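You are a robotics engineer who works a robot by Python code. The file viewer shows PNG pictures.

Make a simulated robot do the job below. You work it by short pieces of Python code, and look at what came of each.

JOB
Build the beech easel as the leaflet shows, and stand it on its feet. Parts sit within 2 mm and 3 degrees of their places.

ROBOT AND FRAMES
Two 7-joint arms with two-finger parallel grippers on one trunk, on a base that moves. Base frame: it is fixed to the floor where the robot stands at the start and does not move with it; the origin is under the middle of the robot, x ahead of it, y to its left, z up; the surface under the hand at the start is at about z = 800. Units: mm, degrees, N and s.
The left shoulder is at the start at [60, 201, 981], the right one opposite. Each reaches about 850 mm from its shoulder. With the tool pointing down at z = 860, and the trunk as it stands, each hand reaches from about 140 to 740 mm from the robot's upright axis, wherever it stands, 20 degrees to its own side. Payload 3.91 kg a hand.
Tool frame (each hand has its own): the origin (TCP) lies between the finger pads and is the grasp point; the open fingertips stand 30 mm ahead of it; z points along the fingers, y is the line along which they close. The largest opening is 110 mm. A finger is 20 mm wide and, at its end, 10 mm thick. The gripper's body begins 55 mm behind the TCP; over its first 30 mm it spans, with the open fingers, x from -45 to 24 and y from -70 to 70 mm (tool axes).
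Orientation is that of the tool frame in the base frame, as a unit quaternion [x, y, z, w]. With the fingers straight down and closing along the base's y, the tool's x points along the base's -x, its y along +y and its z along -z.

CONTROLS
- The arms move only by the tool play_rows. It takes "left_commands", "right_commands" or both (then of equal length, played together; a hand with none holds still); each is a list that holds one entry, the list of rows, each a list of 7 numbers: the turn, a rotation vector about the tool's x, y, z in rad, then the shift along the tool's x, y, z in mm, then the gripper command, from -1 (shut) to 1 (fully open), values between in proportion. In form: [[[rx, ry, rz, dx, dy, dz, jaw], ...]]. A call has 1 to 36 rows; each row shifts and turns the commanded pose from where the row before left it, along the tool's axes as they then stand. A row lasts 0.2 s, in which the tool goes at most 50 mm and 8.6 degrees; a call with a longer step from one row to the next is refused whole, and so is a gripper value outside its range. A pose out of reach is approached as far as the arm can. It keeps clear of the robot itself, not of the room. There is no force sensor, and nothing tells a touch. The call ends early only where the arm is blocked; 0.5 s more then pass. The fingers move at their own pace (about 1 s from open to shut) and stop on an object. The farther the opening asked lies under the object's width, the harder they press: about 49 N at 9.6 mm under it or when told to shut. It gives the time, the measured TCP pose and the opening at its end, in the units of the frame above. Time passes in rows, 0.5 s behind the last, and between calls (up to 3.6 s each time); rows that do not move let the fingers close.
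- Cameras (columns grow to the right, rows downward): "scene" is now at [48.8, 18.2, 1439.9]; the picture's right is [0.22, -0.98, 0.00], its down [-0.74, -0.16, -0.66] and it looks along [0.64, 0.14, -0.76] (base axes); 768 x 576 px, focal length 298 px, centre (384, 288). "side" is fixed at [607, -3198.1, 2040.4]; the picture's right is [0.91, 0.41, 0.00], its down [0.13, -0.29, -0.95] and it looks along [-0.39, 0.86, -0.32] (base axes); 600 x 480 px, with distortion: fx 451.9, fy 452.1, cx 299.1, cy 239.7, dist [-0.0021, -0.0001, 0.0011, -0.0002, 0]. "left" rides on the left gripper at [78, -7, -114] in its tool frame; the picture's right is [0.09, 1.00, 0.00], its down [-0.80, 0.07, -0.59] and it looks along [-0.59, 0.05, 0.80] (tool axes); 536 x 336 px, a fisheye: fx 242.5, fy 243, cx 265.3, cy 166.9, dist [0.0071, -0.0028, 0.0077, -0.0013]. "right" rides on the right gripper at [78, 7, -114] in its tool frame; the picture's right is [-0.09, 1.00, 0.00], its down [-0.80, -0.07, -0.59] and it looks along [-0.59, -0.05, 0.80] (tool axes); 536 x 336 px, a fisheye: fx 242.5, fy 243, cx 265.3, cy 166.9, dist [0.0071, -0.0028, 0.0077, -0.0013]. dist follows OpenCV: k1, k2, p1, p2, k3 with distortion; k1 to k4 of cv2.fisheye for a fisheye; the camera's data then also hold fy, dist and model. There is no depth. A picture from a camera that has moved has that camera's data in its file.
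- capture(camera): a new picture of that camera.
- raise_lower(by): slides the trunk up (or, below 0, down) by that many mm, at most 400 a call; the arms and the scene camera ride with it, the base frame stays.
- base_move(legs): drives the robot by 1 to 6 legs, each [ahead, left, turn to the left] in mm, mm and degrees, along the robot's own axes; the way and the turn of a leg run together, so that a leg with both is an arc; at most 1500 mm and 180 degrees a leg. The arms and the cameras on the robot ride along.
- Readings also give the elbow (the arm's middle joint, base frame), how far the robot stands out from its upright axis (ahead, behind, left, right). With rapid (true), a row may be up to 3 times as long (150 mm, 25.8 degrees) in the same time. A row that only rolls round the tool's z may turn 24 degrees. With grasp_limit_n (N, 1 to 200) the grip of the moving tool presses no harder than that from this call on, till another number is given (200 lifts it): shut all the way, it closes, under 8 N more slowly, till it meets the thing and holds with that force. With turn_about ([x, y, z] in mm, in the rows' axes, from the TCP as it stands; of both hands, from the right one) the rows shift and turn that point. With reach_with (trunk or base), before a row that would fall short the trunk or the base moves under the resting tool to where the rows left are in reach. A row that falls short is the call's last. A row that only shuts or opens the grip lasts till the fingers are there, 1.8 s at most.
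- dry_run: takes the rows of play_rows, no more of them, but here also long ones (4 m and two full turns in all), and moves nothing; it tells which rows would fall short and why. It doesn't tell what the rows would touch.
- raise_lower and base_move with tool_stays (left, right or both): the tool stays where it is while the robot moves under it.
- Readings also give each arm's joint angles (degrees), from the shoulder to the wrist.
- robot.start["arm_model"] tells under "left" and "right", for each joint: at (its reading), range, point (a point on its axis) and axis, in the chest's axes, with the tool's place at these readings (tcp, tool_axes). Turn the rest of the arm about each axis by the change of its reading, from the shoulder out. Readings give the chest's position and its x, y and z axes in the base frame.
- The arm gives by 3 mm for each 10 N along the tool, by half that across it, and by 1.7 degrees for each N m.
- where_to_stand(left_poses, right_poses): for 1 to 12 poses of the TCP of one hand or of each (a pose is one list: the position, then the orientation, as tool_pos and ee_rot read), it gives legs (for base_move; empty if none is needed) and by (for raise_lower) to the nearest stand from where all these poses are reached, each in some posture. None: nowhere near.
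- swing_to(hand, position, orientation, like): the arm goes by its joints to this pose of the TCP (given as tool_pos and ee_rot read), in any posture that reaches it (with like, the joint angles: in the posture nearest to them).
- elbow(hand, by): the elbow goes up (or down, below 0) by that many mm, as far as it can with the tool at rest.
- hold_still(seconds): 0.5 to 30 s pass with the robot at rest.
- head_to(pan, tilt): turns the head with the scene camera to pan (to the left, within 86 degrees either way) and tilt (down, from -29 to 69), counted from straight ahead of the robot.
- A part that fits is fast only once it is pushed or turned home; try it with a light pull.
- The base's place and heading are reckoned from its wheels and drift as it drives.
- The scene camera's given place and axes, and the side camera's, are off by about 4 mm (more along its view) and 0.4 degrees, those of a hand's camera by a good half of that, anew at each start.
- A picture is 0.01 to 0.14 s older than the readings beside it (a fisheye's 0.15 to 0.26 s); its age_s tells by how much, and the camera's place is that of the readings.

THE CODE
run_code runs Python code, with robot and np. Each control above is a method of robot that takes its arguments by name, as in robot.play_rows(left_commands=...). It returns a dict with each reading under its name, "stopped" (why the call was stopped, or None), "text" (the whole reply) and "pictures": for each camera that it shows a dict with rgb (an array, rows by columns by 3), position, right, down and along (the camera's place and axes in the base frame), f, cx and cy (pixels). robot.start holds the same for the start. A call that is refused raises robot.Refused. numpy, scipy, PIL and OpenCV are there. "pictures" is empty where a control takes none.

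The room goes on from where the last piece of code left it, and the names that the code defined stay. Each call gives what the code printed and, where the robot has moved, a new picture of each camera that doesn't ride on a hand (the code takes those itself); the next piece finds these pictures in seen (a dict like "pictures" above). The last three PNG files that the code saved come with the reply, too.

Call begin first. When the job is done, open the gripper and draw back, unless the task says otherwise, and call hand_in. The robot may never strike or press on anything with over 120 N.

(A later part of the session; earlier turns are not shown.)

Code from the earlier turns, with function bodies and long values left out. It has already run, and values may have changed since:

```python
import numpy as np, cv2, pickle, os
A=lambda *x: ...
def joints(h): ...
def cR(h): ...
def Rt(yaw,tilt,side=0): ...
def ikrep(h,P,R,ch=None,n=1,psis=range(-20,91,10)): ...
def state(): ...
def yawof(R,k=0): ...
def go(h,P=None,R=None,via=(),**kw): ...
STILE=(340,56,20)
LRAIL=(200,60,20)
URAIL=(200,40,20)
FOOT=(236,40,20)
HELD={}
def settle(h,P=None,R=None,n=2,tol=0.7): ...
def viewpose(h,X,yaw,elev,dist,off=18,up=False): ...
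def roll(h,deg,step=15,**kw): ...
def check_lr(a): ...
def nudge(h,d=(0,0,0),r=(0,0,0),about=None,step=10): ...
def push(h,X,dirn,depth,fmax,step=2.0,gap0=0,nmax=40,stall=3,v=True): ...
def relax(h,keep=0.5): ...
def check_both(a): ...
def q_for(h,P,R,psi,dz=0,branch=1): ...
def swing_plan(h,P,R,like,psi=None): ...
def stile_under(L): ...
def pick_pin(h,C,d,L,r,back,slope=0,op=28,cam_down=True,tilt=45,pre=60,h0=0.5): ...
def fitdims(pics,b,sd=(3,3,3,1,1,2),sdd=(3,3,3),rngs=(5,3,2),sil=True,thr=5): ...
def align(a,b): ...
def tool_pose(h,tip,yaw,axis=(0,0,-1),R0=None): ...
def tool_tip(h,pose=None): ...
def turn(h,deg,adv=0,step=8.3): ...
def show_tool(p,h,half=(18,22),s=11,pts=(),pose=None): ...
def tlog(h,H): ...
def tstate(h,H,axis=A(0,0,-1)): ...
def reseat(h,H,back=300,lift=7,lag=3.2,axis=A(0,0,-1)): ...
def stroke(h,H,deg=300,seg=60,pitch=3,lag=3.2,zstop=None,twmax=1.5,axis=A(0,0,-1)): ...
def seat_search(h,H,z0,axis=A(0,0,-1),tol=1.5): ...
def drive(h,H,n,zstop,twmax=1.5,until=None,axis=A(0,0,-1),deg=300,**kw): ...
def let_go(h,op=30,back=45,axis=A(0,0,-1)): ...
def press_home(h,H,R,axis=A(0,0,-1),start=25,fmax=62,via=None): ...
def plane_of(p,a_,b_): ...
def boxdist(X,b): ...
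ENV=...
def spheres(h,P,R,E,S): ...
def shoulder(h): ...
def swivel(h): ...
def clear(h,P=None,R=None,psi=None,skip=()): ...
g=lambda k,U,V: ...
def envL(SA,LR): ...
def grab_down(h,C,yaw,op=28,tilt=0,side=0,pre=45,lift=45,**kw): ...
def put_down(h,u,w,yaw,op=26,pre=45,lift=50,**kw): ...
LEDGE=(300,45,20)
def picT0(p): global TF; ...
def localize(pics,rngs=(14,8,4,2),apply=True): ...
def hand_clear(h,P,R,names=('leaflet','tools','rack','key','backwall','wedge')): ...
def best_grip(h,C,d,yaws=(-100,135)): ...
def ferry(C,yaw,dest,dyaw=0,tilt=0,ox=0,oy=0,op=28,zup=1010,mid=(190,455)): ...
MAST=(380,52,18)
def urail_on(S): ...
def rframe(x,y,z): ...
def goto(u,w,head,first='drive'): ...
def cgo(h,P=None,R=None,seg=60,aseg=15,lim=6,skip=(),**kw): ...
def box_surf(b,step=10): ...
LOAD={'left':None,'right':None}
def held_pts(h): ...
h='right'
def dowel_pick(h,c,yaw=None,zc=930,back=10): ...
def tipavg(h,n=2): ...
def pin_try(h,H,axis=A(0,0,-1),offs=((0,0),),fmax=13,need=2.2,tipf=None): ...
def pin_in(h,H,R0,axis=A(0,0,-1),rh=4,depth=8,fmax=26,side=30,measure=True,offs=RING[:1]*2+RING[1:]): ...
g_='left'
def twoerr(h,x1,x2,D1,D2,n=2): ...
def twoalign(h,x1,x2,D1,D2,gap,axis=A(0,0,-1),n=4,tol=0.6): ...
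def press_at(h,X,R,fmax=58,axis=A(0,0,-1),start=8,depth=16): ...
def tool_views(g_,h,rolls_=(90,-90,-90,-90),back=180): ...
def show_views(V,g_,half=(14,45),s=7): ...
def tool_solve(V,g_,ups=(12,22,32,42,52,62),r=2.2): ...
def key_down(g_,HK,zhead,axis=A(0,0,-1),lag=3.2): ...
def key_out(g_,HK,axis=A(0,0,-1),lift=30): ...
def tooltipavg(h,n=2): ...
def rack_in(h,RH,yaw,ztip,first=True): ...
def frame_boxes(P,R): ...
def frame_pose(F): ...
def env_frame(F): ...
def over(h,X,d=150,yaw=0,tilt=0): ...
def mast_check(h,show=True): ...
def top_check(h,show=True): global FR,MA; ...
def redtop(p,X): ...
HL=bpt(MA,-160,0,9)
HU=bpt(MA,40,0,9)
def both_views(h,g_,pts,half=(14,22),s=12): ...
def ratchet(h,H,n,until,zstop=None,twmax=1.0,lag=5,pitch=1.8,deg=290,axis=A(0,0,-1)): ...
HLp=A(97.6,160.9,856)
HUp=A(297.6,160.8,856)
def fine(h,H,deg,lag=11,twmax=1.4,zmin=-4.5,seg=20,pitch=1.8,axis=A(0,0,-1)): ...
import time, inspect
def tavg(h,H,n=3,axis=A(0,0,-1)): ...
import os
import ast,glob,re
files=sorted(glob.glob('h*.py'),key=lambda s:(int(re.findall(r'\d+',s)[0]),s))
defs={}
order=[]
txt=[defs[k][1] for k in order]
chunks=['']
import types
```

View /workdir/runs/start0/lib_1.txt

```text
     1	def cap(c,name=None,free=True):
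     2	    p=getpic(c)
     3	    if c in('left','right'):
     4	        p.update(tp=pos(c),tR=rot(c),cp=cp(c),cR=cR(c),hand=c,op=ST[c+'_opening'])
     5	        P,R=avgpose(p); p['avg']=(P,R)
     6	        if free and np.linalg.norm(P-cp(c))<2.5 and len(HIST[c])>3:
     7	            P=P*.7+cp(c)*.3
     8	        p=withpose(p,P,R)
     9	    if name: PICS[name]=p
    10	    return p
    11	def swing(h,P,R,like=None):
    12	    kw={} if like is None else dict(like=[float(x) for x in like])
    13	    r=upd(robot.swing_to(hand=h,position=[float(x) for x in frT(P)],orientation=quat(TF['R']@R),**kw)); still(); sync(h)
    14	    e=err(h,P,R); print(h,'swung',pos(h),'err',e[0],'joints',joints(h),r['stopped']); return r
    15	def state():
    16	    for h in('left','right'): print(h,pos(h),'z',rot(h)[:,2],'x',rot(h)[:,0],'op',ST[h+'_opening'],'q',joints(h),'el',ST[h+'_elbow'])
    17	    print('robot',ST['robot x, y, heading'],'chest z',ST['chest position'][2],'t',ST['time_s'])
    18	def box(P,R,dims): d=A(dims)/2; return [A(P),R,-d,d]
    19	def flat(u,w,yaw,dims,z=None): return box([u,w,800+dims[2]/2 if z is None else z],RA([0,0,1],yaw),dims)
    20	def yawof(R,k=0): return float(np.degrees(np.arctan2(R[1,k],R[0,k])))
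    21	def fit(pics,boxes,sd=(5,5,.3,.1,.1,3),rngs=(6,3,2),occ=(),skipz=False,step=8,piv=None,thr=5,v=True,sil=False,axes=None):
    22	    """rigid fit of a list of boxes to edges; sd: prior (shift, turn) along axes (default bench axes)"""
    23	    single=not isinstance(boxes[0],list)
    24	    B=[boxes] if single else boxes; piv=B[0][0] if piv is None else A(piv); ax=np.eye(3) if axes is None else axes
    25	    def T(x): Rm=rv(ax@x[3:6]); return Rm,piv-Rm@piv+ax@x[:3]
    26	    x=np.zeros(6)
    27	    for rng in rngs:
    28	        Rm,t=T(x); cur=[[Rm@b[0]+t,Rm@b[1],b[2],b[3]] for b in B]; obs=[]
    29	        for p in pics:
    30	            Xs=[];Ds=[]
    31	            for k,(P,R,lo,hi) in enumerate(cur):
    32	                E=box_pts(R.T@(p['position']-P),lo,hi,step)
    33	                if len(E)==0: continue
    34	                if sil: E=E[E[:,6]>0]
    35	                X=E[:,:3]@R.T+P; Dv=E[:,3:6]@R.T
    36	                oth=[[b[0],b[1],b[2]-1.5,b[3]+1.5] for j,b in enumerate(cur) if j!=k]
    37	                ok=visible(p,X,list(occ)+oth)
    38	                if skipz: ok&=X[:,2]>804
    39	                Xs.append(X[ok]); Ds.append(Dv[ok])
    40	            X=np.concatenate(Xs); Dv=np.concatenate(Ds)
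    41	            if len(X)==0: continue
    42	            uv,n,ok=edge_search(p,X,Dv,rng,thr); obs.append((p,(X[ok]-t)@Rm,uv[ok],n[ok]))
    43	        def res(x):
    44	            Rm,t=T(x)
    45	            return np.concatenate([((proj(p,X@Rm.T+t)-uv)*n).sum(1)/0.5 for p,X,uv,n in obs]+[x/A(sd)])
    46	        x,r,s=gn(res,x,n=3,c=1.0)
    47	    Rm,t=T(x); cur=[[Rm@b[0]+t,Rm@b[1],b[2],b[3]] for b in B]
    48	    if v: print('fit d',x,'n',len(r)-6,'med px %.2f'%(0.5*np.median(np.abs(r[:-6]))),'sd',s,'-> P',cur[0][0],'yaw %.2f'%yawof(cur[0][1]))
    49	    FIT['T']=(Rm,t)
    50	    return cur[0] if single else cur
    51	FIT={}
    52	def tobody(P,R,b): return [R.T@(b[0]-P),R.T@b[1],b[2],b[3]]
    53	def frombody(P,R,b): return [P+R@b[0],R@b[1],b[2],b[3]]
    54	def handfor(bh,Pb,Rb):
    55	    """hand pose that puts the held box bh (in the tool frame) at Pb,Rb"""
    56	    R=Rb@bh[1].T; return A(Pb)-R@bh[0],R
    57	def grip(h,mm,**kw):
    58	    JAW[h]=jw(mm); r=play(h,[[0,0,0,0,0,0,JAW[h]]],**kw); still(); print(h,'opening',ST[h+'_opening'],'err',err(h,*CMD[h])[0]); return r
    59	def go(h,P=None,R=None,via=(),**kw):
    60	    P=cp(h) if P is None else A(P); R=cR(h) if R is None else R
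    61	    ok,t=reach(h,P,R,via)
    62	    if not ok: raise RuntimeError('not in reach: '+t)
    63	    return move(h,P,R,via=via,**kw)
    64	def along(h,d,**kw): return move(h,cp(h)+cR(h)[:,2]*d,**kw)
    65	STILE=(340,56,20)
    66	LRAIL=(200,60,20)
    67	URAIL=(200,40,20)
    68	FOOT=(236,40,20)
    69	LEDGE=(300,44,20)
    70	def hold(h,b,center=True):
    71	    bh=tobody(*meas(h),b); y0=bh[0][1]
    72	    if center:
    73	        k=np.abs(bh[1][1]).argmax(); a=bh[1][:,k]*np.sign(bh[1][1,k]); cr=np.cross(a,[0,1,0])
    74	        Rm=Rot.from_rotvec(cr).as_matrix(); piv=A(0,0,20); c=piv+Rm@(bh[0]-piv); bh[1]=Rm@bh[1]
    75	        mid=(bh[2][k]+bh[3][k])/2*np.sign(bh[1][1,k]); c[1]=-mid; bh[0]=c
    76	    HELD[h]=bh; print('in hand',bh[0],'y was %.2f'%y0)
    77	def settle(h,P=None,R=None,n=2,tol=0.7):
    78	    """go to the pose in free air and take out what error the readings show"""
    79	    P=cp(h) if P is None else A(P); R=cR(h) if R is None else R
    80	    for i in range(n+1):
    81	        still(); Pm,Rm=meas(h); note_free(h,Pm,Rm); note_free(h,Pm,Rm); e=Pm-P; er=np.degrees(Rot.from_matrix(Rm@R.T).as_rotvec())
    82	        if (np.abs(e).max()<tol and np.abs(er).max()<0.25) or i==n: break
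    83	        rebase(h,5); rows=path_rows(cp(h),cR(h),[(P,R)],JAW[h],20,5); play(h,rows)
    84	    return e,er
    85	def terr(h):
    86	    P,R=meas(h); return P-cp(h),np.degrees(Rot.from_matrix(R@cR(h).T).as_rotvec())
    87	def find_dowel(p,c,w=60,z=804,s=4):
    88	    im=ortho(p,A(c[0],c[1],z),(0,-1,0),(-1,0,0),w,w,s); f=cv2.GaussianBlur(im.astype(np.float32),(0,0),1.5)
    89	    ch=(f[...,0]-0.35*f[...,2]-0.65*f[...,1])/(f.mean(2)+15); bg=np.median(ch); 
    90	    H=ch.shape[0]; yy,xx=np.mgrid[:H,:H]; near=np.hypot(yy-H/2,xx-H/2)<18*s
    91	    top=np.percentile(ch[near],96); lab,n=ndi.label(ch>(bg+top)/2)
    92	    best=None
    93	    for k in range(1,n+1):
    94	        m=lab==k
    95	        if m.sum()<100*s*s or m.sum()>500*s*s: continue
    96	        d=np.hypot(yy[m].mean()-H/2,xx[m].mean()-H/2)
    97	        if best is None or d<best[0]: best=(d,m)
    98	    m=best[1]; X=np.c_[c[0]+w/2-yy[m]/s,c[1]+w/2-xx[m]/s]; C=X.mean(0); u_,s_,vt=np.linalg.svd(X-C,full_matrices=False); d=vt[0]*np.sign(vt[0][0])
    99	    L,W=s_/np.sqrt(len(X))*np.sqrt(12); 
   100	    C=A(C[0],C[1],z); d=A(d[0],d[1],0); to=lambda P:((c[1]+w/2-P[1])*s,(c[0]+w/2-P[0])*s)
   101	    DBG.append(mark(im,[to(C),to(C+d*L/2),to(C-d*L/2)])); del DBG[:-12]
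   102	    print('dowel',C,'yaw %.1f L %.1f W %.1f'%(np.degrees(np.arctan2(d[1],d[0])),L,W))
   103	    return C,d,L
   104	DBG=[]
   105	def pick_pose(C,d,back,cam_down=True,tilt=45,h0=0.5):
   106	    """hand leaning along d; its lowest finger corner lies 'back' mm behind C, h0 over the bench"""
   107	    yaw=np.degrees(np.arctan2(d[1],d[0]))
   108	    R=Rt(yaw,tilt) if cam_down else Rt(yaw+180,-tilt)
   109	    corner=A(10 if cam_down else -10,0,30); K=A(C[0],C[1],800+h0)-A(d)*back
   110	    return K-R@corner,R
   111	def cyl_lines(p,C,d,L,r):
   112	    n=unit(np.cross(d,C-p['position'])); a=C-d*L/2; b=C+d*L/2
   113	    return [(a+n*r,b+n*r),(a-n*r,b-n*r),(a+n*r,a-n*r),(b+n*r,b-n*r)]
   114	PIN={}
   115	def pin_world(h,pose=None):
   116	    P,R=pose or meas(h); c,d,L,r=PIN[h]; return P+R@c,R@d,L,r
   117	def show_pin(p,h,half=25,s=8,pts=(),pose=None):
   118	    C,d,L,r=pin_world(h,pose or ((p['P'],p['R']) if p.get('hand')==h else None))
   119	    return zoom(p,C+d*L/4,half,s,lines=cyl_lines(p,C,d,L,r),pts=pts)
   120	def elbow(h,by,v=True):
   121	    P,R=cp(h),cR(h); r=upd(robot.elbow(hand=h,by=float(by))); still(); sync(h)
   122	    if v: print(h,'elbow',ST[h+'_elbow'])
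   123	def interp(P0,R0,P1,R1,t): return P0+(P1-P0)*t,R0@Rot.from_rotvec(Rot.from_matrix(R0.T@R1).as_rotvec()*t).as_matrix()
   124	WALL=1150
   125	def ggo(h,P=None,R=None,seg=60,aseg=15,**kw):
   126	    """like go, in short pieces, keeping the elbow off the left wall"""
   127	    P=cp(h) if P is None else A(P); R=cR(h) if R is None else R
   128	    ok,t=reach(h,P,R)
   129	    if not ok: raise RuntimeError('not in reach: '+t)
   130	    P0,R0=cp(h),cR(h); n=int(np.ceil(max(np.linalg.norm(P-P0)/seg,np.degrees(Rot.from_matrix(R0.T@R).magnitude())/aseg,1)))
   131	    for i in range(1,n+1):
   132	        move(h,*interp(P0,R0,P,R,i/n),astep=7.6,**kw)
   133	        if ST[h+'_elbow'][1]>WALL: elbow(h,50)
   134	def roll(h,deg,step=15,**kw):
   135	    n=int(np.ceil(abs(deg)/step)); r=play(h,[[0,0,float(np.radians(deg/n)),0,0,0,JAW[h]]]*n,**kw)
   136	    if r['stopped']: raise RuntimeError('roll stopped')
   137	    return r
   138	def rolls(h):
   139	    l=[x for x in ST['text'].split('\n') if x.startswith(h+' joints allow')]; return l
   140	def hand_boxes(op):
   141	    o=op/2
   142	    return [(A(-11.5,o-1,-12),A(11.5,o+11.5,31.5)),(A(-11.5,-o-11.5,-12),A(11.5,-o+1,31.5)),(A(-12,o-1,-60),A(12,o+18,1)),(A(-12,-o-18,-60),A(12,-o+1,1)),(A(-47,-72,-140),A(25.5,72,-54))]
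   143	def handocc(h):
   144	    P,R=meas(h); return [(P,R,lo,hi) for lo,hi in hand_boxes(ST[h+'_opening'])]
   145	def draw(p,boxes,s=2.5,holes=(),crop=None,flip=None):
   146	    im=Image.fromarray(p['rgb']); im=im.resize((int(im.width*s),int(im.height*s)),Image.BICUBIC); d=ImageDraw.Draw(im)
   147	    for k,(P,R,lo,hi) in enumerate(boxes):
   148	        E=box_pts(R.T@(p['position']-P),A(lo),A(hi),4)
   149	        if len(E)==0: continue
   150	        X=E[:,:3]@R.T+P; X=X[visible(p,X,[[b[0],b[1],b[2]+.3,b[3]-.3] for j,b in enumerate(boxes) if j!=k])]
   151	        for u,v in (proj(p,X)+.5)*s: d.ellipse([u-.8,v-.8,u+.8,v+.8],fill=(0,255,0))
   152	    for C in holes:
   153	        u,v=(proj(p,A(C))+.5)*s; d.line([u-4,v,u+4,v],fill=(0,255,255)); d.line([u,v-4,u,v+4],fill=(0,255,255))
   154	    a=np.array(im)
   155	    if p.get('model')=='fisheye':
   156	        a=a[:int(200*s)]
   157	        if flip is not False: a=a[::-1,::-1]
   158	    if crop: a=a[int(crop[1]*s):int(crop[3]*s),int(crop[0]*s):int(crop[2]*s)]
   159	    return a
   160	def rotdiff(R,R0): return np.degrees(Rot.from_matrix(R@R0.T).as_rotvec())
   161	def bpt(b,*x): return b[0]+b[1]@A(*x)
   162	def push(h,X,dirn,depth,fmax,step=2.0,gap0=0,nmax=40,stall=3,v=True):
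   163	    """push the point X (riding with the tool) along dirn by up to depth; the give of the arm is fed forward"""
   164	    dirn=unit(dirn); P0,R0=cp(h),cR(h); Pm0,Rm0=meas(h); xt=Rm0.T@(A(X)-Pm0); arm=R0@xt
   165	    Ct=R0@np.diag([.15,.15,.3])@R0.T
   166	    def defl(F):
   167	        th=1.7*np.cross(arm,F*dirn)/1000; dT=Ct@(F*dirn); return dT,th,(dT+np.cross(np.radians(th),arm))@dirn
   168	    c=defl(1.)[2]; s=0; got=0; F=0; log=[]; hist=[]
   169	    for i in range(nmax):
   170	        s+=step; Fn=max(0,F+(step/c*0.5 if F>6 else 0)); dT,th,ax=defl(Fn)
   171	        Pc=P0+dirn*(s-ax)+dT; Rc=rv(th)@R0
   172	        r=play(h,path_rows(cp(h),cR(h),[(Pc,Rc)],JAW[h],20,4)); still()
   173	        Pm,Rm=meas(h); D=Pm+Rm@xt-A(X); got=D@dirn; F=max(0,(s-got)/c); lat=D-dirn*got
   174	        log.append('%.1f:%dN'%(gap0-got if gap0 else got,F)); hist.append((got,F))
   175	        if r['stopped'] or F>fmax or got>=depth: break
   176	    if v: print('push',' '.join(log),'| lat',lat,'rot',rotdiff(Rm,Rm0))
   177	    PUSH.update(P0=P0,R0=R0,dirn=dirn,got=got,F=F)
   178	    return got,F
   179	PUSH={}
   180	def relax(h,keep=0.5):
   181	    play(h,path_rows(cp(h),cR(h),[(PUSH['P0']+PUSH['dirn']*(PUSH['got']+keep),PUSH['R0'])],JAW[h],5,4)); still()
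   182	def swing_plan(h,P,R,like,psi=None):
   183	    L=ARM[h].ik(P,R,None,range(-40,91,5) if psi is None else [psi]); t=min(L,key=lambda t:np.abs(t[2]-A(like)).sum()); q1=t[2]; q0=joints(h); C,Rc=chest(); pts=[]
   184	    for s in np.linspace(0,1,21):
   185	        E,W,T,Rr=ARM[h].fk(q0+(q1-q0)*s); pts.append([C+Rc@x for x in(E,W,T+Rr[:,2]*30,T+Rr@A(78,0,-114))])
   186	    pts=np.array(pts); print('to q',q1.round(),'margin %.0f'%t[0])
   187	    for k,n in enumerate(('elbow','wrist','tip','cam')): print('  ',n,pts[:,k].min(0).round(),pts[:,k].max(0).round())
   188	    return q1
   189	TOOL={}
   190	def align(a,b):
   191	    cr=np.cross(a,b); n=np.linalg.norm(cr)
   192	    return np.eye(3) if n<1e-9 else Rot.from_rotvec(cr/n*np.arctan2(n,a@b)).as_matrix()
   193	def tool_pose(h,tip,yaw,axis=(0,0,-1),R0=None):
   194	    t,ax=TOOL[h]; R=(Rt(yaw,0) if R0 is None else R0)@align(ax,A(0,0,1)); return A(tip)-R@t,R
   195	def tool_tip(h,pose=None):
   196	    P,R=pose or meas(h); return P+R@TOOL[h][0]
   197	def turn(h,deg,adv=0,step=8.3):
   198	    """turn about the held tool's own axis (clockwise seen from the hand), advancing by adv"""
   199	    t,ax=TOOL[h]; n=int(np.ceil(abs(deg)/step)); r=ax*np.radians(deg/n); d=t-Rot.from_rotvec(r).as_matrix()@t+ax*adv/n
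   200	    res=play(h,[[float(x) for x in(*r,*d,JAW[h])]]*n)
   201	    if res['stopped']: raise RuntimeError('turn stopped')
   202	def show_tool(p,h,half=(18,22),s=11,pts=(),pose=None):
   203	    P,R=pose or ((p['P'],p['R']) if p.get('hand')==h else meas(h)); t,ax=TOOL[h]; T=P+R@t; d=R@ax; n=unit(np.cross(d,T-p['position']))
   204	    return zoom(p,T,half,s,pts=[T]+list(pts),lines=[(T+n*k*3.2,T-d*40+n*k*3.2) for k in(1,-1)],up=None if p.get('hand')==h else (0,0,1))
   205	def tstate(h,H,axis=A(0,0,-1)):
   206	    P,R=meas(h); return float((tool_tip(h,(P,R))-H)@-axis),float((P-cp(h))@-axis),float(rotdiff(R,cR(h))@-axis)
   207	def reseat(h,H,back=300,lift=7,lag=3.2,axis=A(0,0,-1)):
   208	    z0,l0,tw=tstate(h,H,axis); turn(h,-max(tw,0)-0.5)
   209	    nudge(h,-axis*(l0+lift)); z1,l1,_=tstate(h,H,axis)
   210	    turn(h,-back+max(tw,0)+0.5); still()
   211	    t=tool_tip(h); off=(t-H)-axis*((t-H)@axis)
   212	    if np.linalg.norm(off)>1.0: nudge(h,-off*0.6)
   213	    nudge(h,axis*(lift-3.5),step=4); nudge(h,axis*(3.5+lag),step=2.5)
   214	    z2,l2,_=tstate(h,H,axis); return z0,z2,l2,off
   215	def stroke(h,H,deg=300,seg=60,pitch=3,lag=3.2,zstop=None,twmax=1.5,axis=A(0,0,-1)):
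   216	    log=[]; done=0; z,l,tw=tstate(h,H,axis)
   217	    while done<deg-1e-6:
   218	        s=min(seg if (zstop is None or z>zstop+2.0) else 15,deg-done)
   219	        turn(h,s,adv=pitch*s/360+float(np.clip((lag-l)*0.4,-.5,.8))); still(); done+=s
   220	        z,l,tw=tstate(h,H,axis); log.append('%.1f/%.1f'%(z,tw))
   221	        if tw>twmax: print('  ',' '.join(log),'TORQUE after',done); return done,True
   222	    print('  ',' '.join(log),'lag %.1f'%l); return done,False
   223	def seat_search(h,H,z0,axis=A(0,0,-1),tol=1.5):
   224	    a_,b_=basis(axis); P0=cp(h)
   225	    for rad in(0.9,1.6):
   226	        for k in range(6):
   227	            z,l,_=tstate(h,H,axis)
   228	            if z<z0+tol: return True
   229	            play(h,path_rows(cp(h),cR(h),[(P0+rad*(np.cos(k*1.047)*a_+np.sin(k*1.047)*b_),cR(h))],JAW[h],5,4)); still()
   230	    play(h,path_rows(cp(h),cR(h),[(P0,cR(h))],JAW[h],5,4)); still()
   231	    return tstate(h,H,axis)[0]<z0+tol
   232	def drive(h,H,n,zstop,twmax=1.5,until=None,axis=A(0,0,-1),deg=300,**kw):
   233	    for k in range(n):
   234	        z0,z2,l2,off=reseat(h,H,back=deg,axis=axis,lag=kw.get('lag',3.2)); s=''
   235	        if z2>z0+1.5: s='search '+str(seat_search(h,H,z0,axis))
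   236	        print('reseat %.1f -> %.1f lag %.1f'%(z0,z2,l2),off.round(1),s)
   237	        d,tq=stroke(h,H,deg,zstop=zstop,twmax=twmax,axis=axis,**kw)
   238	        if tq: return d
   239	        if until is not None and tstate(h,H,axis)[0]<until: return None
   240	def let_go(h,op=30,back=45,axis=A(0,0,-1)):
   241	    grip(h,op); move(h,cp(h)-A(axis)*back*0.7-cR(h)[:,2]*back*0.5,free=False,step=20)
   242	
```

View /workdir/runs/start0/lib_2.txt

```text
     1	def press_home(h,H,R,axis=A(0,0,-1),start=25,fmax=62,via=None):
     2	    axis=A(axis); grip(h,0); P=H-axis*(30+start)
     3	    go(h,P-axis*20,R); go(h,P,R,step=10); settle(h,n=1); t=fingertip(h); g=-(t-H)@axis
     4	    got,F=push(h,t,axis,30,fmax,step=2.5,gap0=g); move(h,P-axis*25,R,free=False,step=15); return g-got
     5	def boxdist(X,b):
     6	    Y=(X-b[0])@b[1]; return np.linalg.norm(np.maximum(np.maximum(b[2]-Y,Y-b[3]),0),axis=-1)
     7	_lr=np.stack([[0,1,0],[0.5,0,0.866],[0.866,0,-0.5]],1)
     8	ENV={'leaflet':[A(229,719,800),_lr,A(-214,0,0),A(214,302,5)],'wedge':[A(0,0,0),np.eye(3),A(300,590,800),A(430,850,900)],
     9	 'backwall':[A(0,0,0),np.eye(3),A(556,-2000,0),A(900,3000,3000)],'leftwall':[A(0,0,0),np.eye(3),A(-2000,1258,0),A(900,3000,3000)],
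    10	 'rack':[A(45,366,800),RA([0,0,1],-4.7),A(0,-35,0),A(280,35,70)],'key':[A(77,364,870),np.eye(3),A(-14,-40,0),A(14,40,66)],
    11	 'tools':[A(45,366,800),RA([0,0,1],-4.7),A(84,-16,70),A(252,16,190)],'lamp':[A(-238,-190,0),np.eye(3),A(-18,-18,0),A(18,18,1800)],
    12	 'handle':[A(0,0,0),np.eye(3),A(-240,1195,970),A(-70,1260,1030)]}
    13	def spheres(h,P,R,E,S):
    14	    W=P+R@A(0,0,-205); out=[]
    15	    for t in np.linspace(0,1,7): out.append((*(S+(E-S)*t),66))
    16	    for t in np.linspace(0,1,9): out.append((*(E+(W-E)*t),62-12*min(1,t*3)))
    17	    for z in(-170,-135): out.append((*(P+R@A(0,0,z)),46))
    18	    for y in(-52,-26,0,26,52):
    19	        for x in(-27,6):
    20	            for z in(-72,-100): out.append((*(P+R@A(x,y,z)),19))
    21	    out.append((*(P+R@A(80,0,-122)),27))
    22	    o=ST[h+'_opening']/2
    23	    for y in(-1,1):
    24	        for z in(-40,-15,10,24): out.append((*(P+R@A(0,y*(o+7),z)),11 if z<0 else 8))
    25	    return np.array(out)
    26	def shoulder(h): C,Rc=chest(); return C+Rc@ARM[h].S
    27	def swivel(h):
    28	    S=shoulder(h); W=pos(h)+rot(h)@A(0,0,-205); v=unit(W-S); e=A(ST[h+'_elbow'])-S; e=unit(e-v*(v@e)); up=unit(A(0,0,1)-v*v[2])
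    29	    return np.degrees(np.arctan2(np.cross(up,e)@v,up@e))*(-1 if h=='left' else 1)
    30	def clear(h,P=None,R=None,psi=None,skip=()):
    31	    if P is None: P,R,E=pos(h),rot(h),A(ST[h+'_elbow'])
    32	    else:
    33	        L=ARM[h].ik(P,R,None,[swivel(h) if psi is None else psi])
    34	        if not L: return [(np.nan,'no ik')]
    35	        E=L[0][3]
    36	    Sp=spheres(h,A(P),R,E,shoulder(h)); out=[]
    37	    for n,b in ENV.items():
    38	        if n in skip: continue
    39	        d=boxdist(Sp[:,:3],b)-Sp[:,3]; out.append((round(float(d.min())),n,int(d.argmin())))
    40	    return sorted(out)[:3]
    41	def grab_down(h,C,yaw,op=28,tilt=0,side=0,pre=45,lift=45,**kw):
    42	    R=Rt(yaw,tilt,side); low=max(abs(R[2,0])*10,0); K=A(C[0],C[1],800.6+low); P=K-R[:,2]*30
    43	    grip(h,op); cgo(h,P+A(0,0,pre),R,**kw); cgo(h,P+A(0,0,10),R,step=15,**kw); settle(h,n=1)
    44	    go(h,P+A(0,0,.3),R,step=6,free=False); still(); e=meas(h)[0]-P
    45	    grip(h,0); o=ST[h+'_opening']; rel(h,(0,0,lift),step=15,free=False); print('down err',e,'opening',o,ST[h+'_opening'])
    46	    GR[h]=(tilt,low)
    47	GR={}
    48	def put_down(h,u,w,yaw,op=26,pre=45,lift=50,**kw):
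    49	    tilt,low=GR[h]; R=Rt(yaw,tilt); P=A(u,w,800.6+low)-R[:,2]*30
    50	    cgo(h,P+A(0,0,pre),R,**kw); cgo(h,P+A(0,0,8),R,step=15,**kw); settle(h,n=1); go(h,P+A(0,0,0.3),R,step=5,free=False); still()
    51	    grip(h,max(ST[h+'_opening']+5,11)); grip(h,op); rel(h,(0,0,lift),step=15,free=False)
    52	def cgo(h,P=None,R=None,seg=60,aseg=15,lim=6,skip=(),**kw):
    53	    """go in short pieces; stops where the model of the room says the next piece comes too near"""
    54	    P=cp(h) if P is None else A(P); R=cR(h) if R is None else R
    55	    ok,t=reach(h,P,R)
    56	    if not ok: raise RuntimeError('not in reach: '+t)
    57	    P0,R0=cp(h),cR(h); dist=np.linalg.norm(P-P0); ang=np.degrees(Rot.from_matrix(R0.T@R).magnitude())
    58	    m=int(np.ceil(max(dist/10,ang/4,1))); ws=(999,)
    59	    for i in range(1,m+1):
    60	        Pi,Ri=interp(P0,R0,P,R,i/m); W=Pi+Ri@A(0,0,-205); Sp=spheres(h,Pi,Ri,W,W)[15:]
    61	        for n,b in ENV.items():
    62	            if n in skip: continue
    63	            d=boxdist(Sp[:,:3],b)-Sp[:,3]; ws=min(ws,(round(float(d.min())),n,int(d.argmin())+15,Pi.round().tolist()))
    64	        if h in HELD and HELD[h] is not None and 'load' not in skip:
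    65	            X=held_pts(h)@Ri.T+Pi
    66	            for n,b in ENV.items():
    67	                if n in skip: continue
    68	                ws=min(ws,(round(float(boxdist(X,b).min())),n,-1,Pi.round().tolist()))
    69	    if ws[0]<lim: raise RuntimeError('would come too near: %s'%(ws,))
    70	    n=int(np.ceil(max(dist/seg,ang/aseg,1))); worst=ws
    71	    for i in range(1,n+1):
    72	        T=interp(P0,R0,P,R,i/n); c=clear(h,*T,skip=skip)[0]
    73	        if c[0]<lim: raise RuntimeError('would come too near: %s at %s'%(c,T[0]))
    74	        move(h,*T,astep=7.6,**kw)
    75	    if worst[0]<20: print('nearest',worst)
    76	def box_surf(b,step=10):
    77	    out=[]
    78	    for k in range(3):
    79	        i,j=(k+1)%3,(k+2)%3; t=np.linspace(b[2][k],b[3][k],int((b[3][k]-b[2][k])/step)+2)
    80	        for si in(2,3):
    81	            for sj in(2,3):
    82	                X=np.zeros((len(t),3)); X[:,k]=t; X[:,i]=b[si][i]; X[:,j]=b[sj][j]; out.append(X)
    83	    return np.concatenate(out)@b[1].T+b[0]
    84	def held_pts(h): return np.concatenate([box_surf(b) for b in (LOAD[h] or [HELD[h]])])
    85	def goto(u,w,head,first='drive'):
    86	    X,Y,H=ST['robot x, y, heading']; dh=(head-H+180)%360-180
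    87	    if first=='drive':
    88	        d=RA([0,0,1],-H)@A(u-X,w-Y,0); legs=[[d[0],d[1],0],[0,0,dh]]
    89	    else:
    90	        d=RA([0,0,1],-head)@A(u-X,w-Y,0); legs=[[0,0,dh],[d[0],d[1],0]]
    91	    legs=[l for l in legs if np.abs(l).max()>0.3]
    92	    return base(legs)
    93	def rframe(x,y,z):
    94	    X,Y,H=ST['robot x, y, heading']; return A(X,Y,0)+RA([0,0,1],H)@A(x,y,z)
    95	def urail_on(S):
    96	    x=S[1][:,2]; z=S[1][:,1]; return stile_pt(S,140,0,-110),np.stack([x,np.cross(z,x),z],1)
    97	def tipavg(h,n=2):
    98	    return np.mean([(still(),tipnow(h))[1] for i in range(n)],0)
    99	def pin_try(h,H,axis=A(0,0,-1),offs=((0,0),),fmax=13,need=2.2,tipf=None):
   100	    """centre the tip 2 mm above the hole (plus offsets) and press lightly until it goes in"""
   101	    a_,b_=basis(axis); tipf=tipf or tipavg
   102	    for o in offs:
   103	        T=H+o[0]*a_+o[1]*b_
   104	        for i in range(4):
   105	            t=tipf(h)-T; lat=t-axis*(t@axis); g=-t@axis
   106	            if np.linalg.norm(lat)<0.55 and g>1.2: break
   107	            nudge(h,-lat*0.65+axis*min(0,g-2.2))
   108	        got,F=push(h,T+t,axis,g+need+0.8,fmax,step=1.5,gap0=g)
   109	        if got>=g+need: relax(h,0); return True
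   110	        relax(h,-2.5)
   111	    return False
   112	def pin_in(h,H,R0,axis=A(0,0,-1),rh=4,depth=8,fmax=26,side=30,measure=True,offs=RING[:1]*2+RING[1:]):
   113	    """held pin into the hole at H (axis points into the hole); returns the hole as measured"""
   114	    H=A(H); axis=A(axis); lean=R0[:,2]-axis*(R0[:,2]@axis); lean=unit(lean) if np.linalg.norm(lean)>.2 else -R0[:,0]
   115	    ims=[]
   116	    if measure:
   117	        P,R=pin_pose(h,H-axis*16-lean*side,R0,axis); go(h,P,R); settle(h,n=1); a=look(h)
   118	        C,rr,q=find_hole(a,H,rh,n=axis,search=4); print('hole',C,'d',C-H,'r %.1f q %.2f'%(rr,q))
   119	        ims.append(show_pin(a,h,25,8,pts=[C]))
   120	        if q>0.35: H=H+(C-H)*0.7
   121	        P,R=pin_pose(h,H-axis*10,R0,axis); go(h,P,R,step=15); settle(h,n=1); go(h,P+axis*6.5,R,step=4)
   122	    if not pin_try(h,H,axis,offs):
   123	        a=look(h,free=False); ims.append(show_pin(a,h,25,8,pts=[H])); save(tile(ims,3),'pin.png'); raise RuntimeError('pin did not enter')
   124	    g=-(tipnow(h)-H)@axis
   125	    push(h,tipnow(h),axis,depth+g,fmax,step=2,gap0=g); relax(h,0.3)
   126	    a=look(h,free=False); ims.append(show_pin(a,h,25,8,pts=[H])); save(tile(ims,3),'pin.png')
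   127	    return H
   128	def dowel_pick(h,c,yaw=None,zc=930,back=10):
   129	    R=Rt(0 if yaw is None else yaw,45); P,_=pick_pose(A(c[0],c[1],804),RA([0,0,1],0 if yaw is None else yaw)@A(1,0,0),back)
   130	    grip(h,40); cgo(h,P+A(-10,0,zc-P[2]+70),R,seg=80); cgo(h,P+A(0,0,70),R,seg=80); settle(h,n=1); a=look(h)
   131	    C,d,L=find_dowel(a,c,w=56); 
   132	    if abs(L-30)>3: raise RuntimeError('dowel not seen well')
   133	    if yaw is not None: d=RA([0,0,1],yaw)@A(1,0,0)
   134	    P,R=pick_pose(C,d,back); print('clear',clear(h,P,R)[:2])
   135	    a2=pick_pin(h,C,d,30,4,back,pre=40); return a,a2
   136	def tool_views(g_,h,rolls_=(90,-90,-90,-90),back=180):
   137	    V=[]
   138	    for r_ in rolls_:
   139	        roll(g_,r_,step=23); still(); still(); p=cap(h); ps=[meas(g_),(still(),meas(g_))[1]]
   140	        V.append((p,(np.mean([x[0] for x in ps],0),Rot.from_matrix([x[1] for x in ps]).mean().as_matrix())))
   141	    if back: roll(g_,back,step=23)
   142	    return V
   143	def show_views(V,g_,half=(14,45),s=7):
   144	    t,ax=TOOL[g_]; ims=[]
   145	    for p,(P,R) in V:
   146	        T=P+R@t; d=R@ax; n=unit(np.cross(d,T-p['position']))
   147	        ims.append(zoom(p,T-d*35,half,s,pts=[T],lines=[(T+n*k*4,T-d*80+n*k*4) for k in(1,-1)],up=-d))
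   148	    return tile(ims,4)
   149	def tool_solve(V,g_,ups=(12,22,32,42,52,62),r=2.2):
   150	    t,ax=TOOL[g_]; M=[];y=[]
   151	    for p,(P,R) in V:
   152	        T=P+R@t; d=R@ax; n=unit(np.cross(d,T-p['position'])); nt=R.T@n; s=np.arange(-8,8.01,.1); row=[]
   153	        for up in ups:
   154	            X=T-d*up+n*s[:,None,None]+d*np.linspace(-4,4,9)[None,:,None]; pr=samp(p,X).mean(1)
   155	            bg=np.interp(s,[s[5],s[-6]],[pr[:10].mean(),pr[-10:].mean()]); dv=np.abs(pr-bg); w=np.clip(dv/dv.max(),0.25,0.5)-.25
   156	            c=(w*s).sum()/w.sum(); row.append(c); M.append([nt[0],nt[1],-up*nt[0],-up*nt[1],1,up]); y.append(c)
   157	        print(np.round(row,1))
   158	    x=np.linalg.lstsq(A(M),A(y),rcond=None)[0]; print('resid',np.std(A(y)-A(M)@x),x)
   159	    TOOL[g_]=[t+A(x[0],x[1],0),unit(ax+A(x[2],x[3],0))]; print(TOOL[g_])
   160	def twoerr(h,x1,x2,D1,D2,n=2):
   161	    es=[]
   162	    for i in range(n):
   163	        still(); b=held(h); es.append([bpt(b,*x1)-D1,bpt(b,*x2)-D2])
   164	    return np.mean(es,0)
   165	def twoalign(h,x1,x2,D1,D2,gap,axis=A(0,0,-1),n=4,tol=0.6):
   166	    for i in range(n):
   167	        e=twoerr(h,x1,x2,D1,D2)+axis*gap; print('  e',e[0],e[1])
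   168	        lat=e-np.outer(e@axis,axis)
   169	        if np.abs(lat).max()<tol and np.abs(e@axis).max()<1.2: break
   170	        L=D2-D1; r=-np.degrees(np.cross(L,e[1]-e[0])/(L@L))
   171	        nudge(h,-e.mean(0)*.7,r*.8,about=(D1+D2)/2-axis*gap,step=4)
   172	def press_at(h,X,R,fmax=58,axis=A(0,0,-1),start=8,depth=16):
   173	    P=A(X)-axis*(30+start); go(h,P-axis*18,R); go(h,P,R,step=10); settle(h,n=1); t=fingertip(h); g=-(t-X)@axis
   174	    got,F=push(h,t,axis,depth,fmax,step=3,gap0=g); move(h,P-axis*25,R,free=False,step=15); return g-got
   175	def key_down(g_,HK,zhead,axis=A(0,0,-1),lag=3.2):
   176	    for i in range(3):
   177	        t=np.mean([(still(),tool_tip(g_))[1] for i in range(2)],0)-HK; lat=t-axis*(t@axis); gap=-t@axis-zhead
   178	        if np.linalg.norm(lat)<.6 and gap<4: break
   179	        nudge(g_,-lat*.7+axis*(gap-2.5),step=4)
   180	    print('lat',lat,'gap %.1f'%gap); nudge(g_,axis*(2.5+lag),step=2); print(tstate(g_,HK,axis))
   181	def key_out(g_,HK,axis=A(0,0,-1),lift=30):
   182	    z0,l0,tw=tstate(g_,HK,axis); turn(g_,-max(tw,0)-0.3); nudge(g_,-axis*(l0+8),step=4); nudge(g_,-axis*lift); print('free',tstate(g_,HK,axis))
   183	def tooltipavg(h,n=2): return np.mean([(still(),tool_tip(h))[1] for i in range(n)],0)
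   184	def rack_in(h,RH,yaw,ztip,first=True):
   185	    if first: P,R=tool_pose(h,RH+A(0,0,4),yaw); go(h,P,R,step=10); settle(h,n=1)
   186	    if not pin_try(h,RH,offs=RING[:1]*2+[(.7*a,.7*b) for a,b in RING[1:]],fmax=12,need=7,tipf=tooltipavg): raise RuntimeError('not in the hole')
   187	    nudge(h,(0,0,-(tool_tip(h)[2]-ztip-6)),step=10); print('lag',terr(h)[0])
   188	    t=tool_tip(h); push(h,t,(0,0,-1),14,4,step=1.5,gap0=t[2]-800); relax(h,0)
   189	def frame_boxes(P,R):
   190	    """frame axes: x to the top, y from the right stile to the left one, z to the front; origin in the middle"""
   191	    Y=np.stack([R[:,1],-R[:,0],R[:,2]],1); S=np.stack([R[:,0],R[:,2],-R[:,1]],1)
   192	    return [box(P+R@A(0,110,0),S,STILE),box(P+R@A(-60,0,0),Y,LRAIL),box(P+R@A(140,0,0),Y,URAIL),box(P+R@A(0,-110,0),S,STILE)]
   193	def frame_pose(F):
   194	    S=F[0][1]; R=np.stack([S[:,0],-S[:,2],S[:,1]],1); return F[0][0]-R@A(0,110,0),R
   195	def env_frame(F):
   196	    for n in('stileA','lrail','urail','stileB','mast','ledge','clamp','footA','footB'): ENV.pop(n,None)
   197	    for n,b in zip(('stileA','lrail','urail','stileB','mast','ledge','clamp','footA','footB'),F): ENV[n]=b
   198	def ratchet(h,H,n,until,zstop=None,twmax=1.0,lag=5,pitch=1.8,deg=290,axis=A(0,0,-1)):
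   199	    for k in range(n):
   200	        t=tooltipavg(h)-H; lat=t-axis*(t@axis)
   201	        if np.linalg.norm(lat)>0.9: nudge(h,-lat*.6)
   202	        d,tq=stroke(h,H,deg,seg=58,pitch=pitch,lag=lag,zstop=zstop,twmax=twmax,axis=axis)
   203	        if tq: return d
   204	        z=tstate(h,H,axis)[0]; turn(h,-d)
   205	        if until is not None and z<until: return None
   206	def both_views(h,g_,pts,half=(14,22),s=12):
   207	    a=look(g_); b=look(h,free=False); save(tile([show_tool(a,h,half,s,pts=pts),show_tool(b,h,half,s,pts=pts)],2),'a.png'); return a,b
   208	def fine(h,H,deg,lag=11,twmax=1.4,zmin=-4.5,seg=20,pitch=1.8,axis=A(0,0,-1)):
   209	    log=[]; done=0; z,l,tw=tstate(h,H,axis)
   210	    while l<lag-1.5: nudge(h,axis*2,step=2); z,l,tw=tstate(h,H,axis)
   211	    while done<deg-1e-6:
   212	        s=min(seg,deg-done); turn(h,s,adv=pitch*s/360+float(np.clip((lag-l)*0.3,-.4,.4))); done+=s
   213	        z,l,tw=np.mean([(still(),tstate(h,H,axis))[1] for i in range(2)],0); log.append('%.1f/%.1f'%(z,tw))
   214	        if tw>twmax or z<zmin: print('  ',' '.join(log),'STOP after',done); return done,True
   215	    print('  ',' '.join(log),'lag %.1f'%l); return done,False
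   216	
```

```python
out=''
for k in ['zoom','relocate','held','viewpose','pin_pose','tipnow','force','upright','fingertip','press','pick_flat','place_flat','nudge','q_for','pick_pin','fitdims','localize','hand_clear','best_grip','ferry','over','redtop','envL']:
    try: out+=inspect.getsource(globals()[k])
    except Exception as e: out+='# %s %s\n'%(k,inspect.signature(globals()[k]))
open('lib_3.txt','w').write(out); print(len(out))
for n,b in ENV.items(): print(n,[np.round(x,1).tolist() if np.ndim(x)<2 else 'yaw %.1f'%np.degrees(np.arctan2(x[1,0],x[0,0])) for x in b])
print(STILE,LRAIL,URAIL,MAST,FOOT,LEDGE)
print(HELD.keys(),{k:(None if v is None else len(v)) for k,v in HELD.items()},LOAD)
```

```text
7941
leaflet [[306.8, 713.2, 935.6], 'yaw -89.0', [-212.0, -152.1, -3.3], [212.0, 152.1, 3.3]]
wedge [[0.0, 0.0, 0.0], 'yaw 0.0', [300.0, 590.0, 800.0], [421.0, 850.0, 900.0]]
backwall [[0.0, 0.0, 0.0], 'yaw 0.0', [553.0, -2000.0, 0.0], [900.0, 3000.0, 3000.0]]
leftwall [[0.0, 0.0, 0.0], 'yaw 0.0', [-2000.0, 1258.0, 0.0], [900.0, 3000.0, 3000.0]]
rack [[45.0, 366.0, 800.0], 'yaw -4.7', [0.0, -35.0, 0.0], [280.0, 35.0, 70.0]]
key [[77.0, 364.0, 870.0], 'yaw 0.0', [-14.0, -40.0, 0.0], [14.0, 40.0, 66.0]]
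tools [[45.0, 366.0, 800.0], 'yaw -4.7', [84.0, -16.0, 70.0], [252.0, 16.0, 190.0]]
lamp [[-238.0, -190.0, 0.0], 'yaw 0.0', [-18.0, -18.0, 0.0], [18.0, 18.0, 1800.0]]
handle [[0.0, 0.0, 0.0], 'yaw 0.0', [-240.0, 1195.0, 970.0], [-70.0, 1260.0, 1030.0]]
clampP [[97.0, 530.0, 810.0], 'yaw 102.0', [-62.0, -18.0, -10.0], [62.0, 18.0, 10.0]]
stileA [[157.4, 270.9, 827.7], 'yaw 0.0', [-170.0, -28.0, -10.0], [170.0, 28.0, 10.0]]
lrail [[97.5, 160.8, 827.5], 'yaw 90.0', [-100.0, -30.0, -10.0], [100.0, 30.0, 10.0]]
urail [[297.5, 161.0, 827.6], 'yaw 90.0', [-100.0, -20.0, -10.0], [100.0, 20.0, 10.0]]
stileB [[157.6, 50.9, 827.4], 'yaw 0.0', [-170.0, -28.0, -10.0], [170.0, 28.0, 10.0]]
mast [[257.8, 160.0, 847.0], 'yaw 0.0', [-190.0, -26.0, -9.0], [190.0, 26.0, 9.0]]
(340, 56, 20) (200, 60, 20) (200, 40, 20) (380, 52, 18) (236, 40, 20) (300, 45, 20)
dict_keys(['left', 'right']) {'left': None, 'right': None} {'left': None, 'right': None}
at 4316 s; pictures: none, as the robot has not moved
```

View /workdir/runs/start0/lib_3.txt

```text
     1	def zoom(p,Xc,half=30,s=8,pts=(),lines=(),up=None,f=None):
     2	    """virtual pinhole view towards Xc; +-half mm at that distance"""
     3	    o=A(p['position']); d=unit(A(Xc)-o); 
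     4	    upv=A(p['down']) if (up is None and p.get('model')=='fisheye') else (-A(p['down']) if up is None else A(up))
     5	    ey=-unit(upv-(upv@d)*d); ex=np.cross(ey,d)
     6	    hw,hh=(half,half) if np.isscalar(half) else half
     7	    im=Image.fromarray(ortho(p,Xc,ex,ey,2*hw,2*hh,s)); dr=ImageDraw.Draw(im); L=np.linalg.norm(A(Xc)-o)
     8	    def to(X):
     9	        v=A(X)-o; v=v*L/(v@d); return (v@ex*s+im.width/2,v@ey*s+im.height/2)
    10	    for X in pts:
    11	        u,v=to(X); dr.line([u-4,v,u+4,v],fill=(0,255,255)); dr.line([u,v-4,u,v+4],fill=(0,255,255))
    12	    for a,b in lines:
    13	        n=max(2,int(np.linalg.norm(A(b)-A(a))*s/7))
    14	        for t in np.linspace(0,1,n):
    15	            u,v=to(A(a)*(1-t)+A(b)*t); dr.ellipse([u-.7,v-.7,u+.7,v+.7],fill=(0,255,0))
    16	    ZM.append((p,A(Xc),ex,ey,s,im.width,im.height)); del ZM[:-40]
    17	    return np.array(im)
    18	def relocate(du,dw,dyaw=0,about=(0,0,0)):
    19	    """things now appear shifted by du,dw (and turned by dyaw about 'about'): take that out"""
    20	    Rm=RA([0,0,1],dyaw); ab=A(about); t=ab-Rm@ab+A(du,dw,0)
    21	    TF['O']=TF['O']+TF['R']@t; TF['R']=TF['R']@Rm
    22	    f=lambda P:Rm.T@(P-t)
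    23	    for h in CMD:
    24	        CMD[h]=[f(CMD[h][0]),Rm.T@CMD[h][1]]; HIST[h]=[(f(a),Rm.T@b,f(c),Rm.T@d) for a,b,c,d in HIST[h]]
    25	    upd({})
    26	def held(h,cmd=False): return frombody(*(CMD[h] if cmd else meas(h)),HELD[h])
    27	def viewpose(h,X,yaw,elev,dist,off=18,up=False):
    28	    """camera looks at X from dist, elev degrees downward, towards yaw; X seen 'off' degrees from the tool's z"""
    29	    dv=RA([0,0,1],yaw)@A(np.cos(np.radians(elev)),0,-np.sin(np.radians(elev)))
    30	    R=Rt(yaw+180,-(90-elev+off)) if up else Rt(yaw,90-elev-off)
    31	    return A(X)-dv*dist-R@CAL[h][0],R
    32	def pin_pose(h,tip,R0,axis=(0,0,-1)):
    33	    """hand pose near R0 with the held pin along axis and its tip at tip"""
    34	    c,d,L,r=PIN[h]; a=R0@d; cr=np.cross(a,A(axis)); R=Rot.from_rotvec(unit(cr)*np.arcsin(np.linalg.norm(cr))).as_matrix()@R0 if np.linalg.norm(cr)>1e-9 else R0
    35	    return A(tip)-R@(c+d*L/2),R
    36	def tipnow(h):
    37	    C,d,L,r=pin_world(h); return C+d*L/2
    38	def force(h,e=None):
    39	    e=terr(h)[0] if e is None else e; R=cR(h); t=R.T@e; return R@(t*A(1/.15,1/.15,1/.3))
    40	def upright(H,h,r=4): return (H+A(0,0,h/2),A(0,0,1),h,r)
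    41	def fingertip(h):
    42	    P,R=meas(h); return P+R[:,2]*30
    43	def press(h,n,step,fmax,base_z,dirn=(0,0,-1),e0=0):
    44	    dirn=A(dirn); out=[]
    45	    for i in range(n):
    46	        play(h,path_rows(cp(h),cR(h),[(cp(h)+dirn*step,cR(h))],JAW[h],20,5)); still(); P,R=meas(h); e=P-cp(h); f=-force(h,e)@dirn
    47	        out.append((round(float(-(P+R[:,2]*30)@dirn-base_z),1),round(float(f))))
    48	        if f>fmax: break
    49	    print('tip over face, force:',out); return out
    50	def pick_flat(h,b,off=0,yaw=None,z=832.5,op=None,lift=50):
    51	    """straight-down grip across the box's y (its x is the length)"""
    52	    ya=yawof(b[1]); 
    53	    if yaw is None: yaw=yawof(cR(h))+180
    54	    ya=ya+180*round((yaw-ya)/180); R=Rt(ya,0); P=b[0]+b[1][:,0]*off; P[2]=z
    55	    if op: grip(h,op)
    56	    go(h,P+A(0,0,35),R); settle(h); go(h,P,R,step=12); settle(h,P,R,n=1,tol=1.2); grip(h,0); hold(h,b)
    57	    rel(h,(0,0,lift),step=15)
    58	def place_flat(h,Pb,Rb,op=None,lift=70,press=1.2,above=30):
    59	    P,R=handfor(HELD[h],Pb,Rb)
    60	    go(h,P+A(0,0,above),R); settle(h,n=1); go(h,P+A(0,0,-press),R,step=8,free=False); still(); b=held(h); print('placed',b[0],terr(h)[0])
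    61	    grip(h,op or min(110,ST[h+'_opening']+22)); rel(h,(0,0,lift),free=False); b[0][2]=Pb[2]; return b
    62	def nudge(h,d=(0,0,0),r=(0,0,0),about=None,step=10):
    63	    P,R=cp(h),cR(h); Rm=rv(A(r)); ab=P if about is None else A(about)
    64	    res=play(h,path_rows(P,R,[(ab+Rm@(P-ab)+A(d),Rm@R)],JAW[h],step,4))
    65	    if res['stopped']: raise RuntimeError('stopped')
    66	    still()
    67	def q_for(h,P,R,psi,dz=0,branch=1):
    68	    C,Rc=chest(); L=[t for t in ARM[h].ik(P,R,(C+A(0,0,dz),Rc),[psi]) if abs(t[2][2])<110 and t[2][5]*branch>0]
    69	    return (np.round(L[0][2]).astype(int),np.round(L[0][3]).astype(int)) if L else None
    70	def pick_pin(h,C,d,L,r,back,slope=0,op=28,cam_down=True,tilt=45,pre=60,h0=0.5):
    71	    P,R=pick_pose(C,d,back,cam_down,tilt,h0); grip(h,op)
    72	    go(h,P+A(0,0,pre),R); go(h,P+A(0,0,12),R,step=20); settle(h)
    73	    go(h,P+A(0,0,-0.8),R,step=6,free=False); still(); print('down',meas(h)[0]-P)
    74	    grip(h,2*r+4); grip(h,0); Pm,Rm=meas(h)
    75	    Pm=(Pm+P+A(0,0,-h0))/2
    76	    c=Rm.T@(C-Pm); c[1]=0; dd=Rm.T@(A(d)-A(0,0,np.radians(slope))); dd[1]=0; PIN[h]=[c,unit(dd),L,r]; print(PIN[h])
    77	    rel(h,(0,0,25),step=10,free=False); a=look(h); print('opening',ST[h+'_opening']); return a
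    78	def fitdims(pics,b,sd=(3,3,3,1,1,2),sdd=(3,3,3),rngs=(5,3,2),sil=True,thr=5):
    79	    x=np.zeros(9)
    80	    def mk(x): return [b[0]+x[:3],rv(x[3:6])@b[1],b[2]-x[6:]/2,b[3]+x[6:]/2]
    81	    for rng in rngs:
    82	        B=mk(x); obs=[]
    83	        for p in pics:
    84	            E=box_pts(B[1].T@(p['position']-B[0]),B[2],B[3],4)
    85	            if sil: E=E[E[:,6]>0]
    86	            X=E[:,:3]@B[1].T+B[0]; ok=visible(p,X); uv,n,o2=edge_search(p,X,E[:,3:6]@B[1].T,rng,thr); ok&=o2
    87	            obs.append((p,(E[ok,:3]-B[2])/(B[3]-B[2]),uv[ok],n[ok]))
    88	        def res(x):
    89	            B=mk(x); return np.concatenate([((proj(p,(B[2]+U*(B[3]-B[2]))@B[1].T+B[0])-uv)*n).sum(1)/.5 for p,U,uv,n in obs]+[x/np.r_[sd,sdd]])
    90	        x,r,s=gn(res,x,n=3,c=1)
    91	    B=mk(x); print('fitdims',x,'dims',B[3]-B[2],'P',B[0],'yaw %.1f'%yawof(B[1]),'med %.2f'%(.5*np.median(np.abs(r)))); return B
    92	def localize(pics,rngs=(14,8,4,2),apply=True):
    93	    b=fit(pics,LF,sd=(20,20,.05,.02,.02,2),rngs=rngs,step=6,thr=8); d=b[0]-LF[0]; dy=rotdiff(b[1],LF[1])[2]
    94	    if apply: relocate(d[0],d[1],dy,about=LF[0]*A(1,1,0))
    95	    return b
    96	def hand_clear(h,P,R,names=('leaflet','tools','rack','key','backwall','wedge')):
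    97	    W=P+R@A(0,0,-205); Sp=spheres(h,P,R,W+A(-200,0,200),W+A(-400,0,200))[15:]
    98	    return min(float((boxdist(Sp[:,:3],ENV[n])-Sp[:,3]).min()) for n in names)
    99	def best_grip(h,C,d,yaws=(-100,135)):
   100	    ya=np.degrees(np.arctan2(d[1],d[0])); out=[]
   101	    for y0 in(ya-180,ya,ya+180):
   102	        for dy in(-15,0,15):
   103	            yaw=y0+dy
   104	            if not yaws[0]<yaw<yaws[1]: continue
   105	            for tl in(-10,0,10):
   106	                R=Rt(yaw,tl); Ry=Rt(yaw,0)
   107	                for ox in(-10,0,10):
   108	                    for oy in(-18,0,18):
   109	                        P=A(C[0],C[1],801)+Ry@A(ox,oy,0)-R[:,2]*30
   110	                        c=hand_clear(h,P,R)
   111	                        if c<10: continue
   112	                        for sl in((0,0),(-.5,0),(.3,0)):
   113	                            cc=min([c]+[hand_clear(h,P+A(sl[0]*z,sl[1]*z,z),R) for z in(50,100,150,200,250)])
   114	                            out.append((round(min(cc,22)-abs(dy)*.15-abs(tl)*.1-abs(ox)*.15-abs(oy)*.15-abs(sl[0]),1),round(cc),round(yaw),dy,tl,ox,oy,sl))
   115	    return sorted(out,reverse=True)[:3]
   116	def ferry(C,yaw,dest,dyaw=0,tilt=0,ox=0,oy=0,op=28,zup=1010,mid=(190,455)):
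   117	    Cg=A(C)+Rt(yaw,0)@A(ox,oy,0)
   118	    R=Rt(yaw,tilt); top=A(Cg[0],Cg[1],800)-R[:,2]*30; top[2]=zup
   119	    cgo(h,top,Rt(yaw,tilt),seg=70,aseg=25)
   120	    grab_down(h,Cg,yaw,op,tilt)
   121	    if ST[h+'_opening']<1.5: raise RuntimeError('nothing in the hand')
   122	    cgo(h,top,seg=70); cgo(h,A(mid[0],mid[1],zup),Rt(dyaw,0),seg=70,aseg=25)
   123	    D=A(dest[0],dest[1],0)+Rt(dyaw,0)@A(ox,0,0)
   124	    cgo(h,A(D[0]-15,D[1],zup-50),Rt(dyaw,tilt),seg=80)
   125	    put_down(h,D[0],D[1],dyaw); cgo(h,A(D[0]-15,D[1],zup-50),seg=80); a=look(h)
   126	    cgo(h,A(mid[0],mid[1],zup),Rt(0,0),seg=80)
   127	    return a
   128	def over(h,X,d=150,yaw=0,tilt=0):
   129	    R=Rt(yaw,tilt); return A(X)+A(0,0,d)-R@CAL[h][0],R
   130	def redtop(p,X):
   131	    im=zoom(p,X,20,6); f=im.astype(float); m=(f[...,1]>0.72*f[...,0])&(f[...,2]>0.72*f[...,0])&(f.mean(2)>90); red=(f[...,0]>1.8*f[...,1]); hull=ndi.binary_fill_holes(red); m=hull&~red
   132	    lab,n=ndi.label(m); k=np.argmax(np.bincount(lab.ravel())[1:])+1; yy,xx=np.nonzero(lab==k); return zray(-1,xx.mean(),yy.mean()),mark(im,[(xx.mean(),yy.mean())])
   133	def envL(SA,LR): ENV['stileA']=SA; ENV['lrail']=LR
   134	
```

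```python
cgo(g_,A(150,200,1000),Rt(-40,40))
P,R=viewpose(g_,HL+A(0,0,12),-50,25,240); print(P)
cgo(g_,P,R)
P,R=tool_pose(h,HLp+A(0,0,35),150); print(P,ikrep(h,P,R),joints(h))
roll(h,-45); print(joints(h), yawof(cR(h))+180)
cgo(h,P,R)
state()
```

```text
[ 51.3  229.21 946.95]
[  97.12  160.31 1049.1 ] r m42 psi40 [  43   24   48  110  -44   62 -123] el[-152   37 1398] [  4.8  48.2   3.4  59.4 -24.1  73.  -98.7]
[   8.9   48.4   11.8   59.6  -30.4   74.6 -140.4] 147.60657198376038
right cmd [ 245.61  157.6  1047.75] err [-2.87  3.26  1.15] [ 0.35 -0.1   0.18] open 27.0
right cmd [ 196.11  158.5  1048.2 ] err [-0.97  1.54  3.9 ] [0.4  0.02 0.17] open 27.0
left [ 51.17 228.18 945.3 ] z [ 0.47 -0.56 -0.68] x [-0.44  0.52 -0.73] op 105.6 q [  87.   -82.3  129.5  112.1  144.2   37.4 -108.7] el [-273.76  336.96 1298.6 ]
right [  97.74  160.98 1050.8 ] z [ 0.01 -0.   -1.  ] x [ 0.87 -0.5   0.01] op 27.0 q [  15.3   18.4   12.7  109.4  -29.9   54.9 -135.6] el [-153.47   99.93 1434.5 ]
robot [-316.41  436.15    0.18] chest z 1141.7999999999997 t 4325.9
at 4326 s; pictures: scene, side
```

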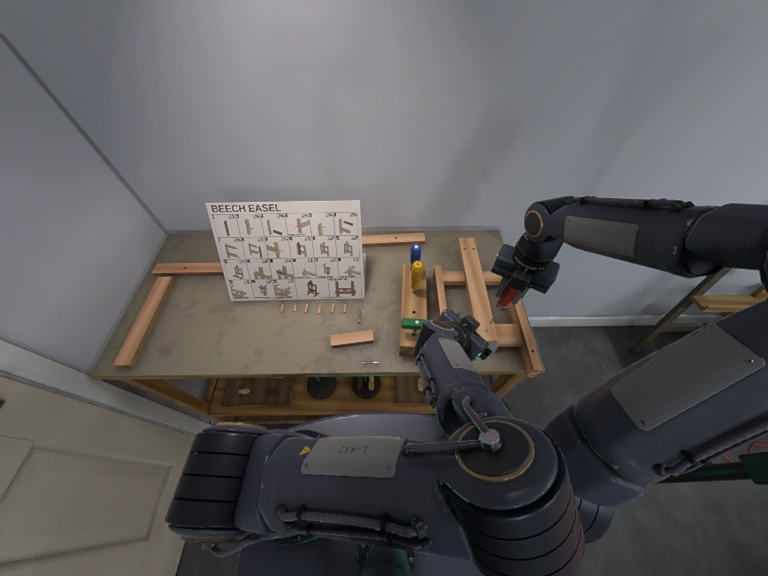

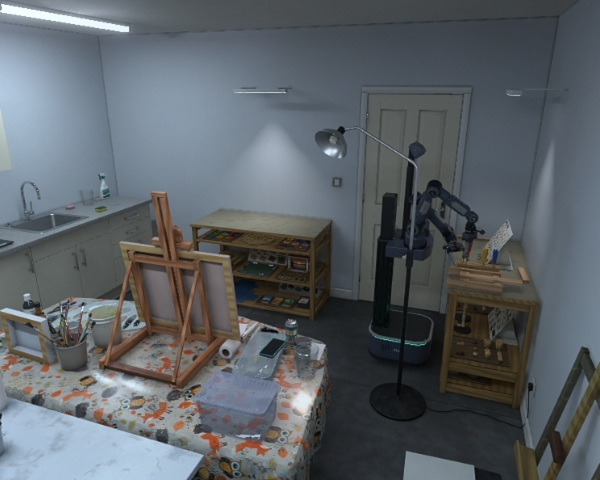

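```python
P,R=tool_pose(h,HLp+A(0,0,9),150); go(h,P,R,step=10); print(settle(h,n=2)); print(tooltipavg(h)-HLp)
a,b=both_views(h,g_,[HL+A(0,0,4)])
```

```text
(array([-1.21,  0.01,  0.12]), array([-0.1 ,  0.17,  0.05]))
[-1.68 -0.27  9.06]
at 4331 s; pictures: scene, side, a.png
```

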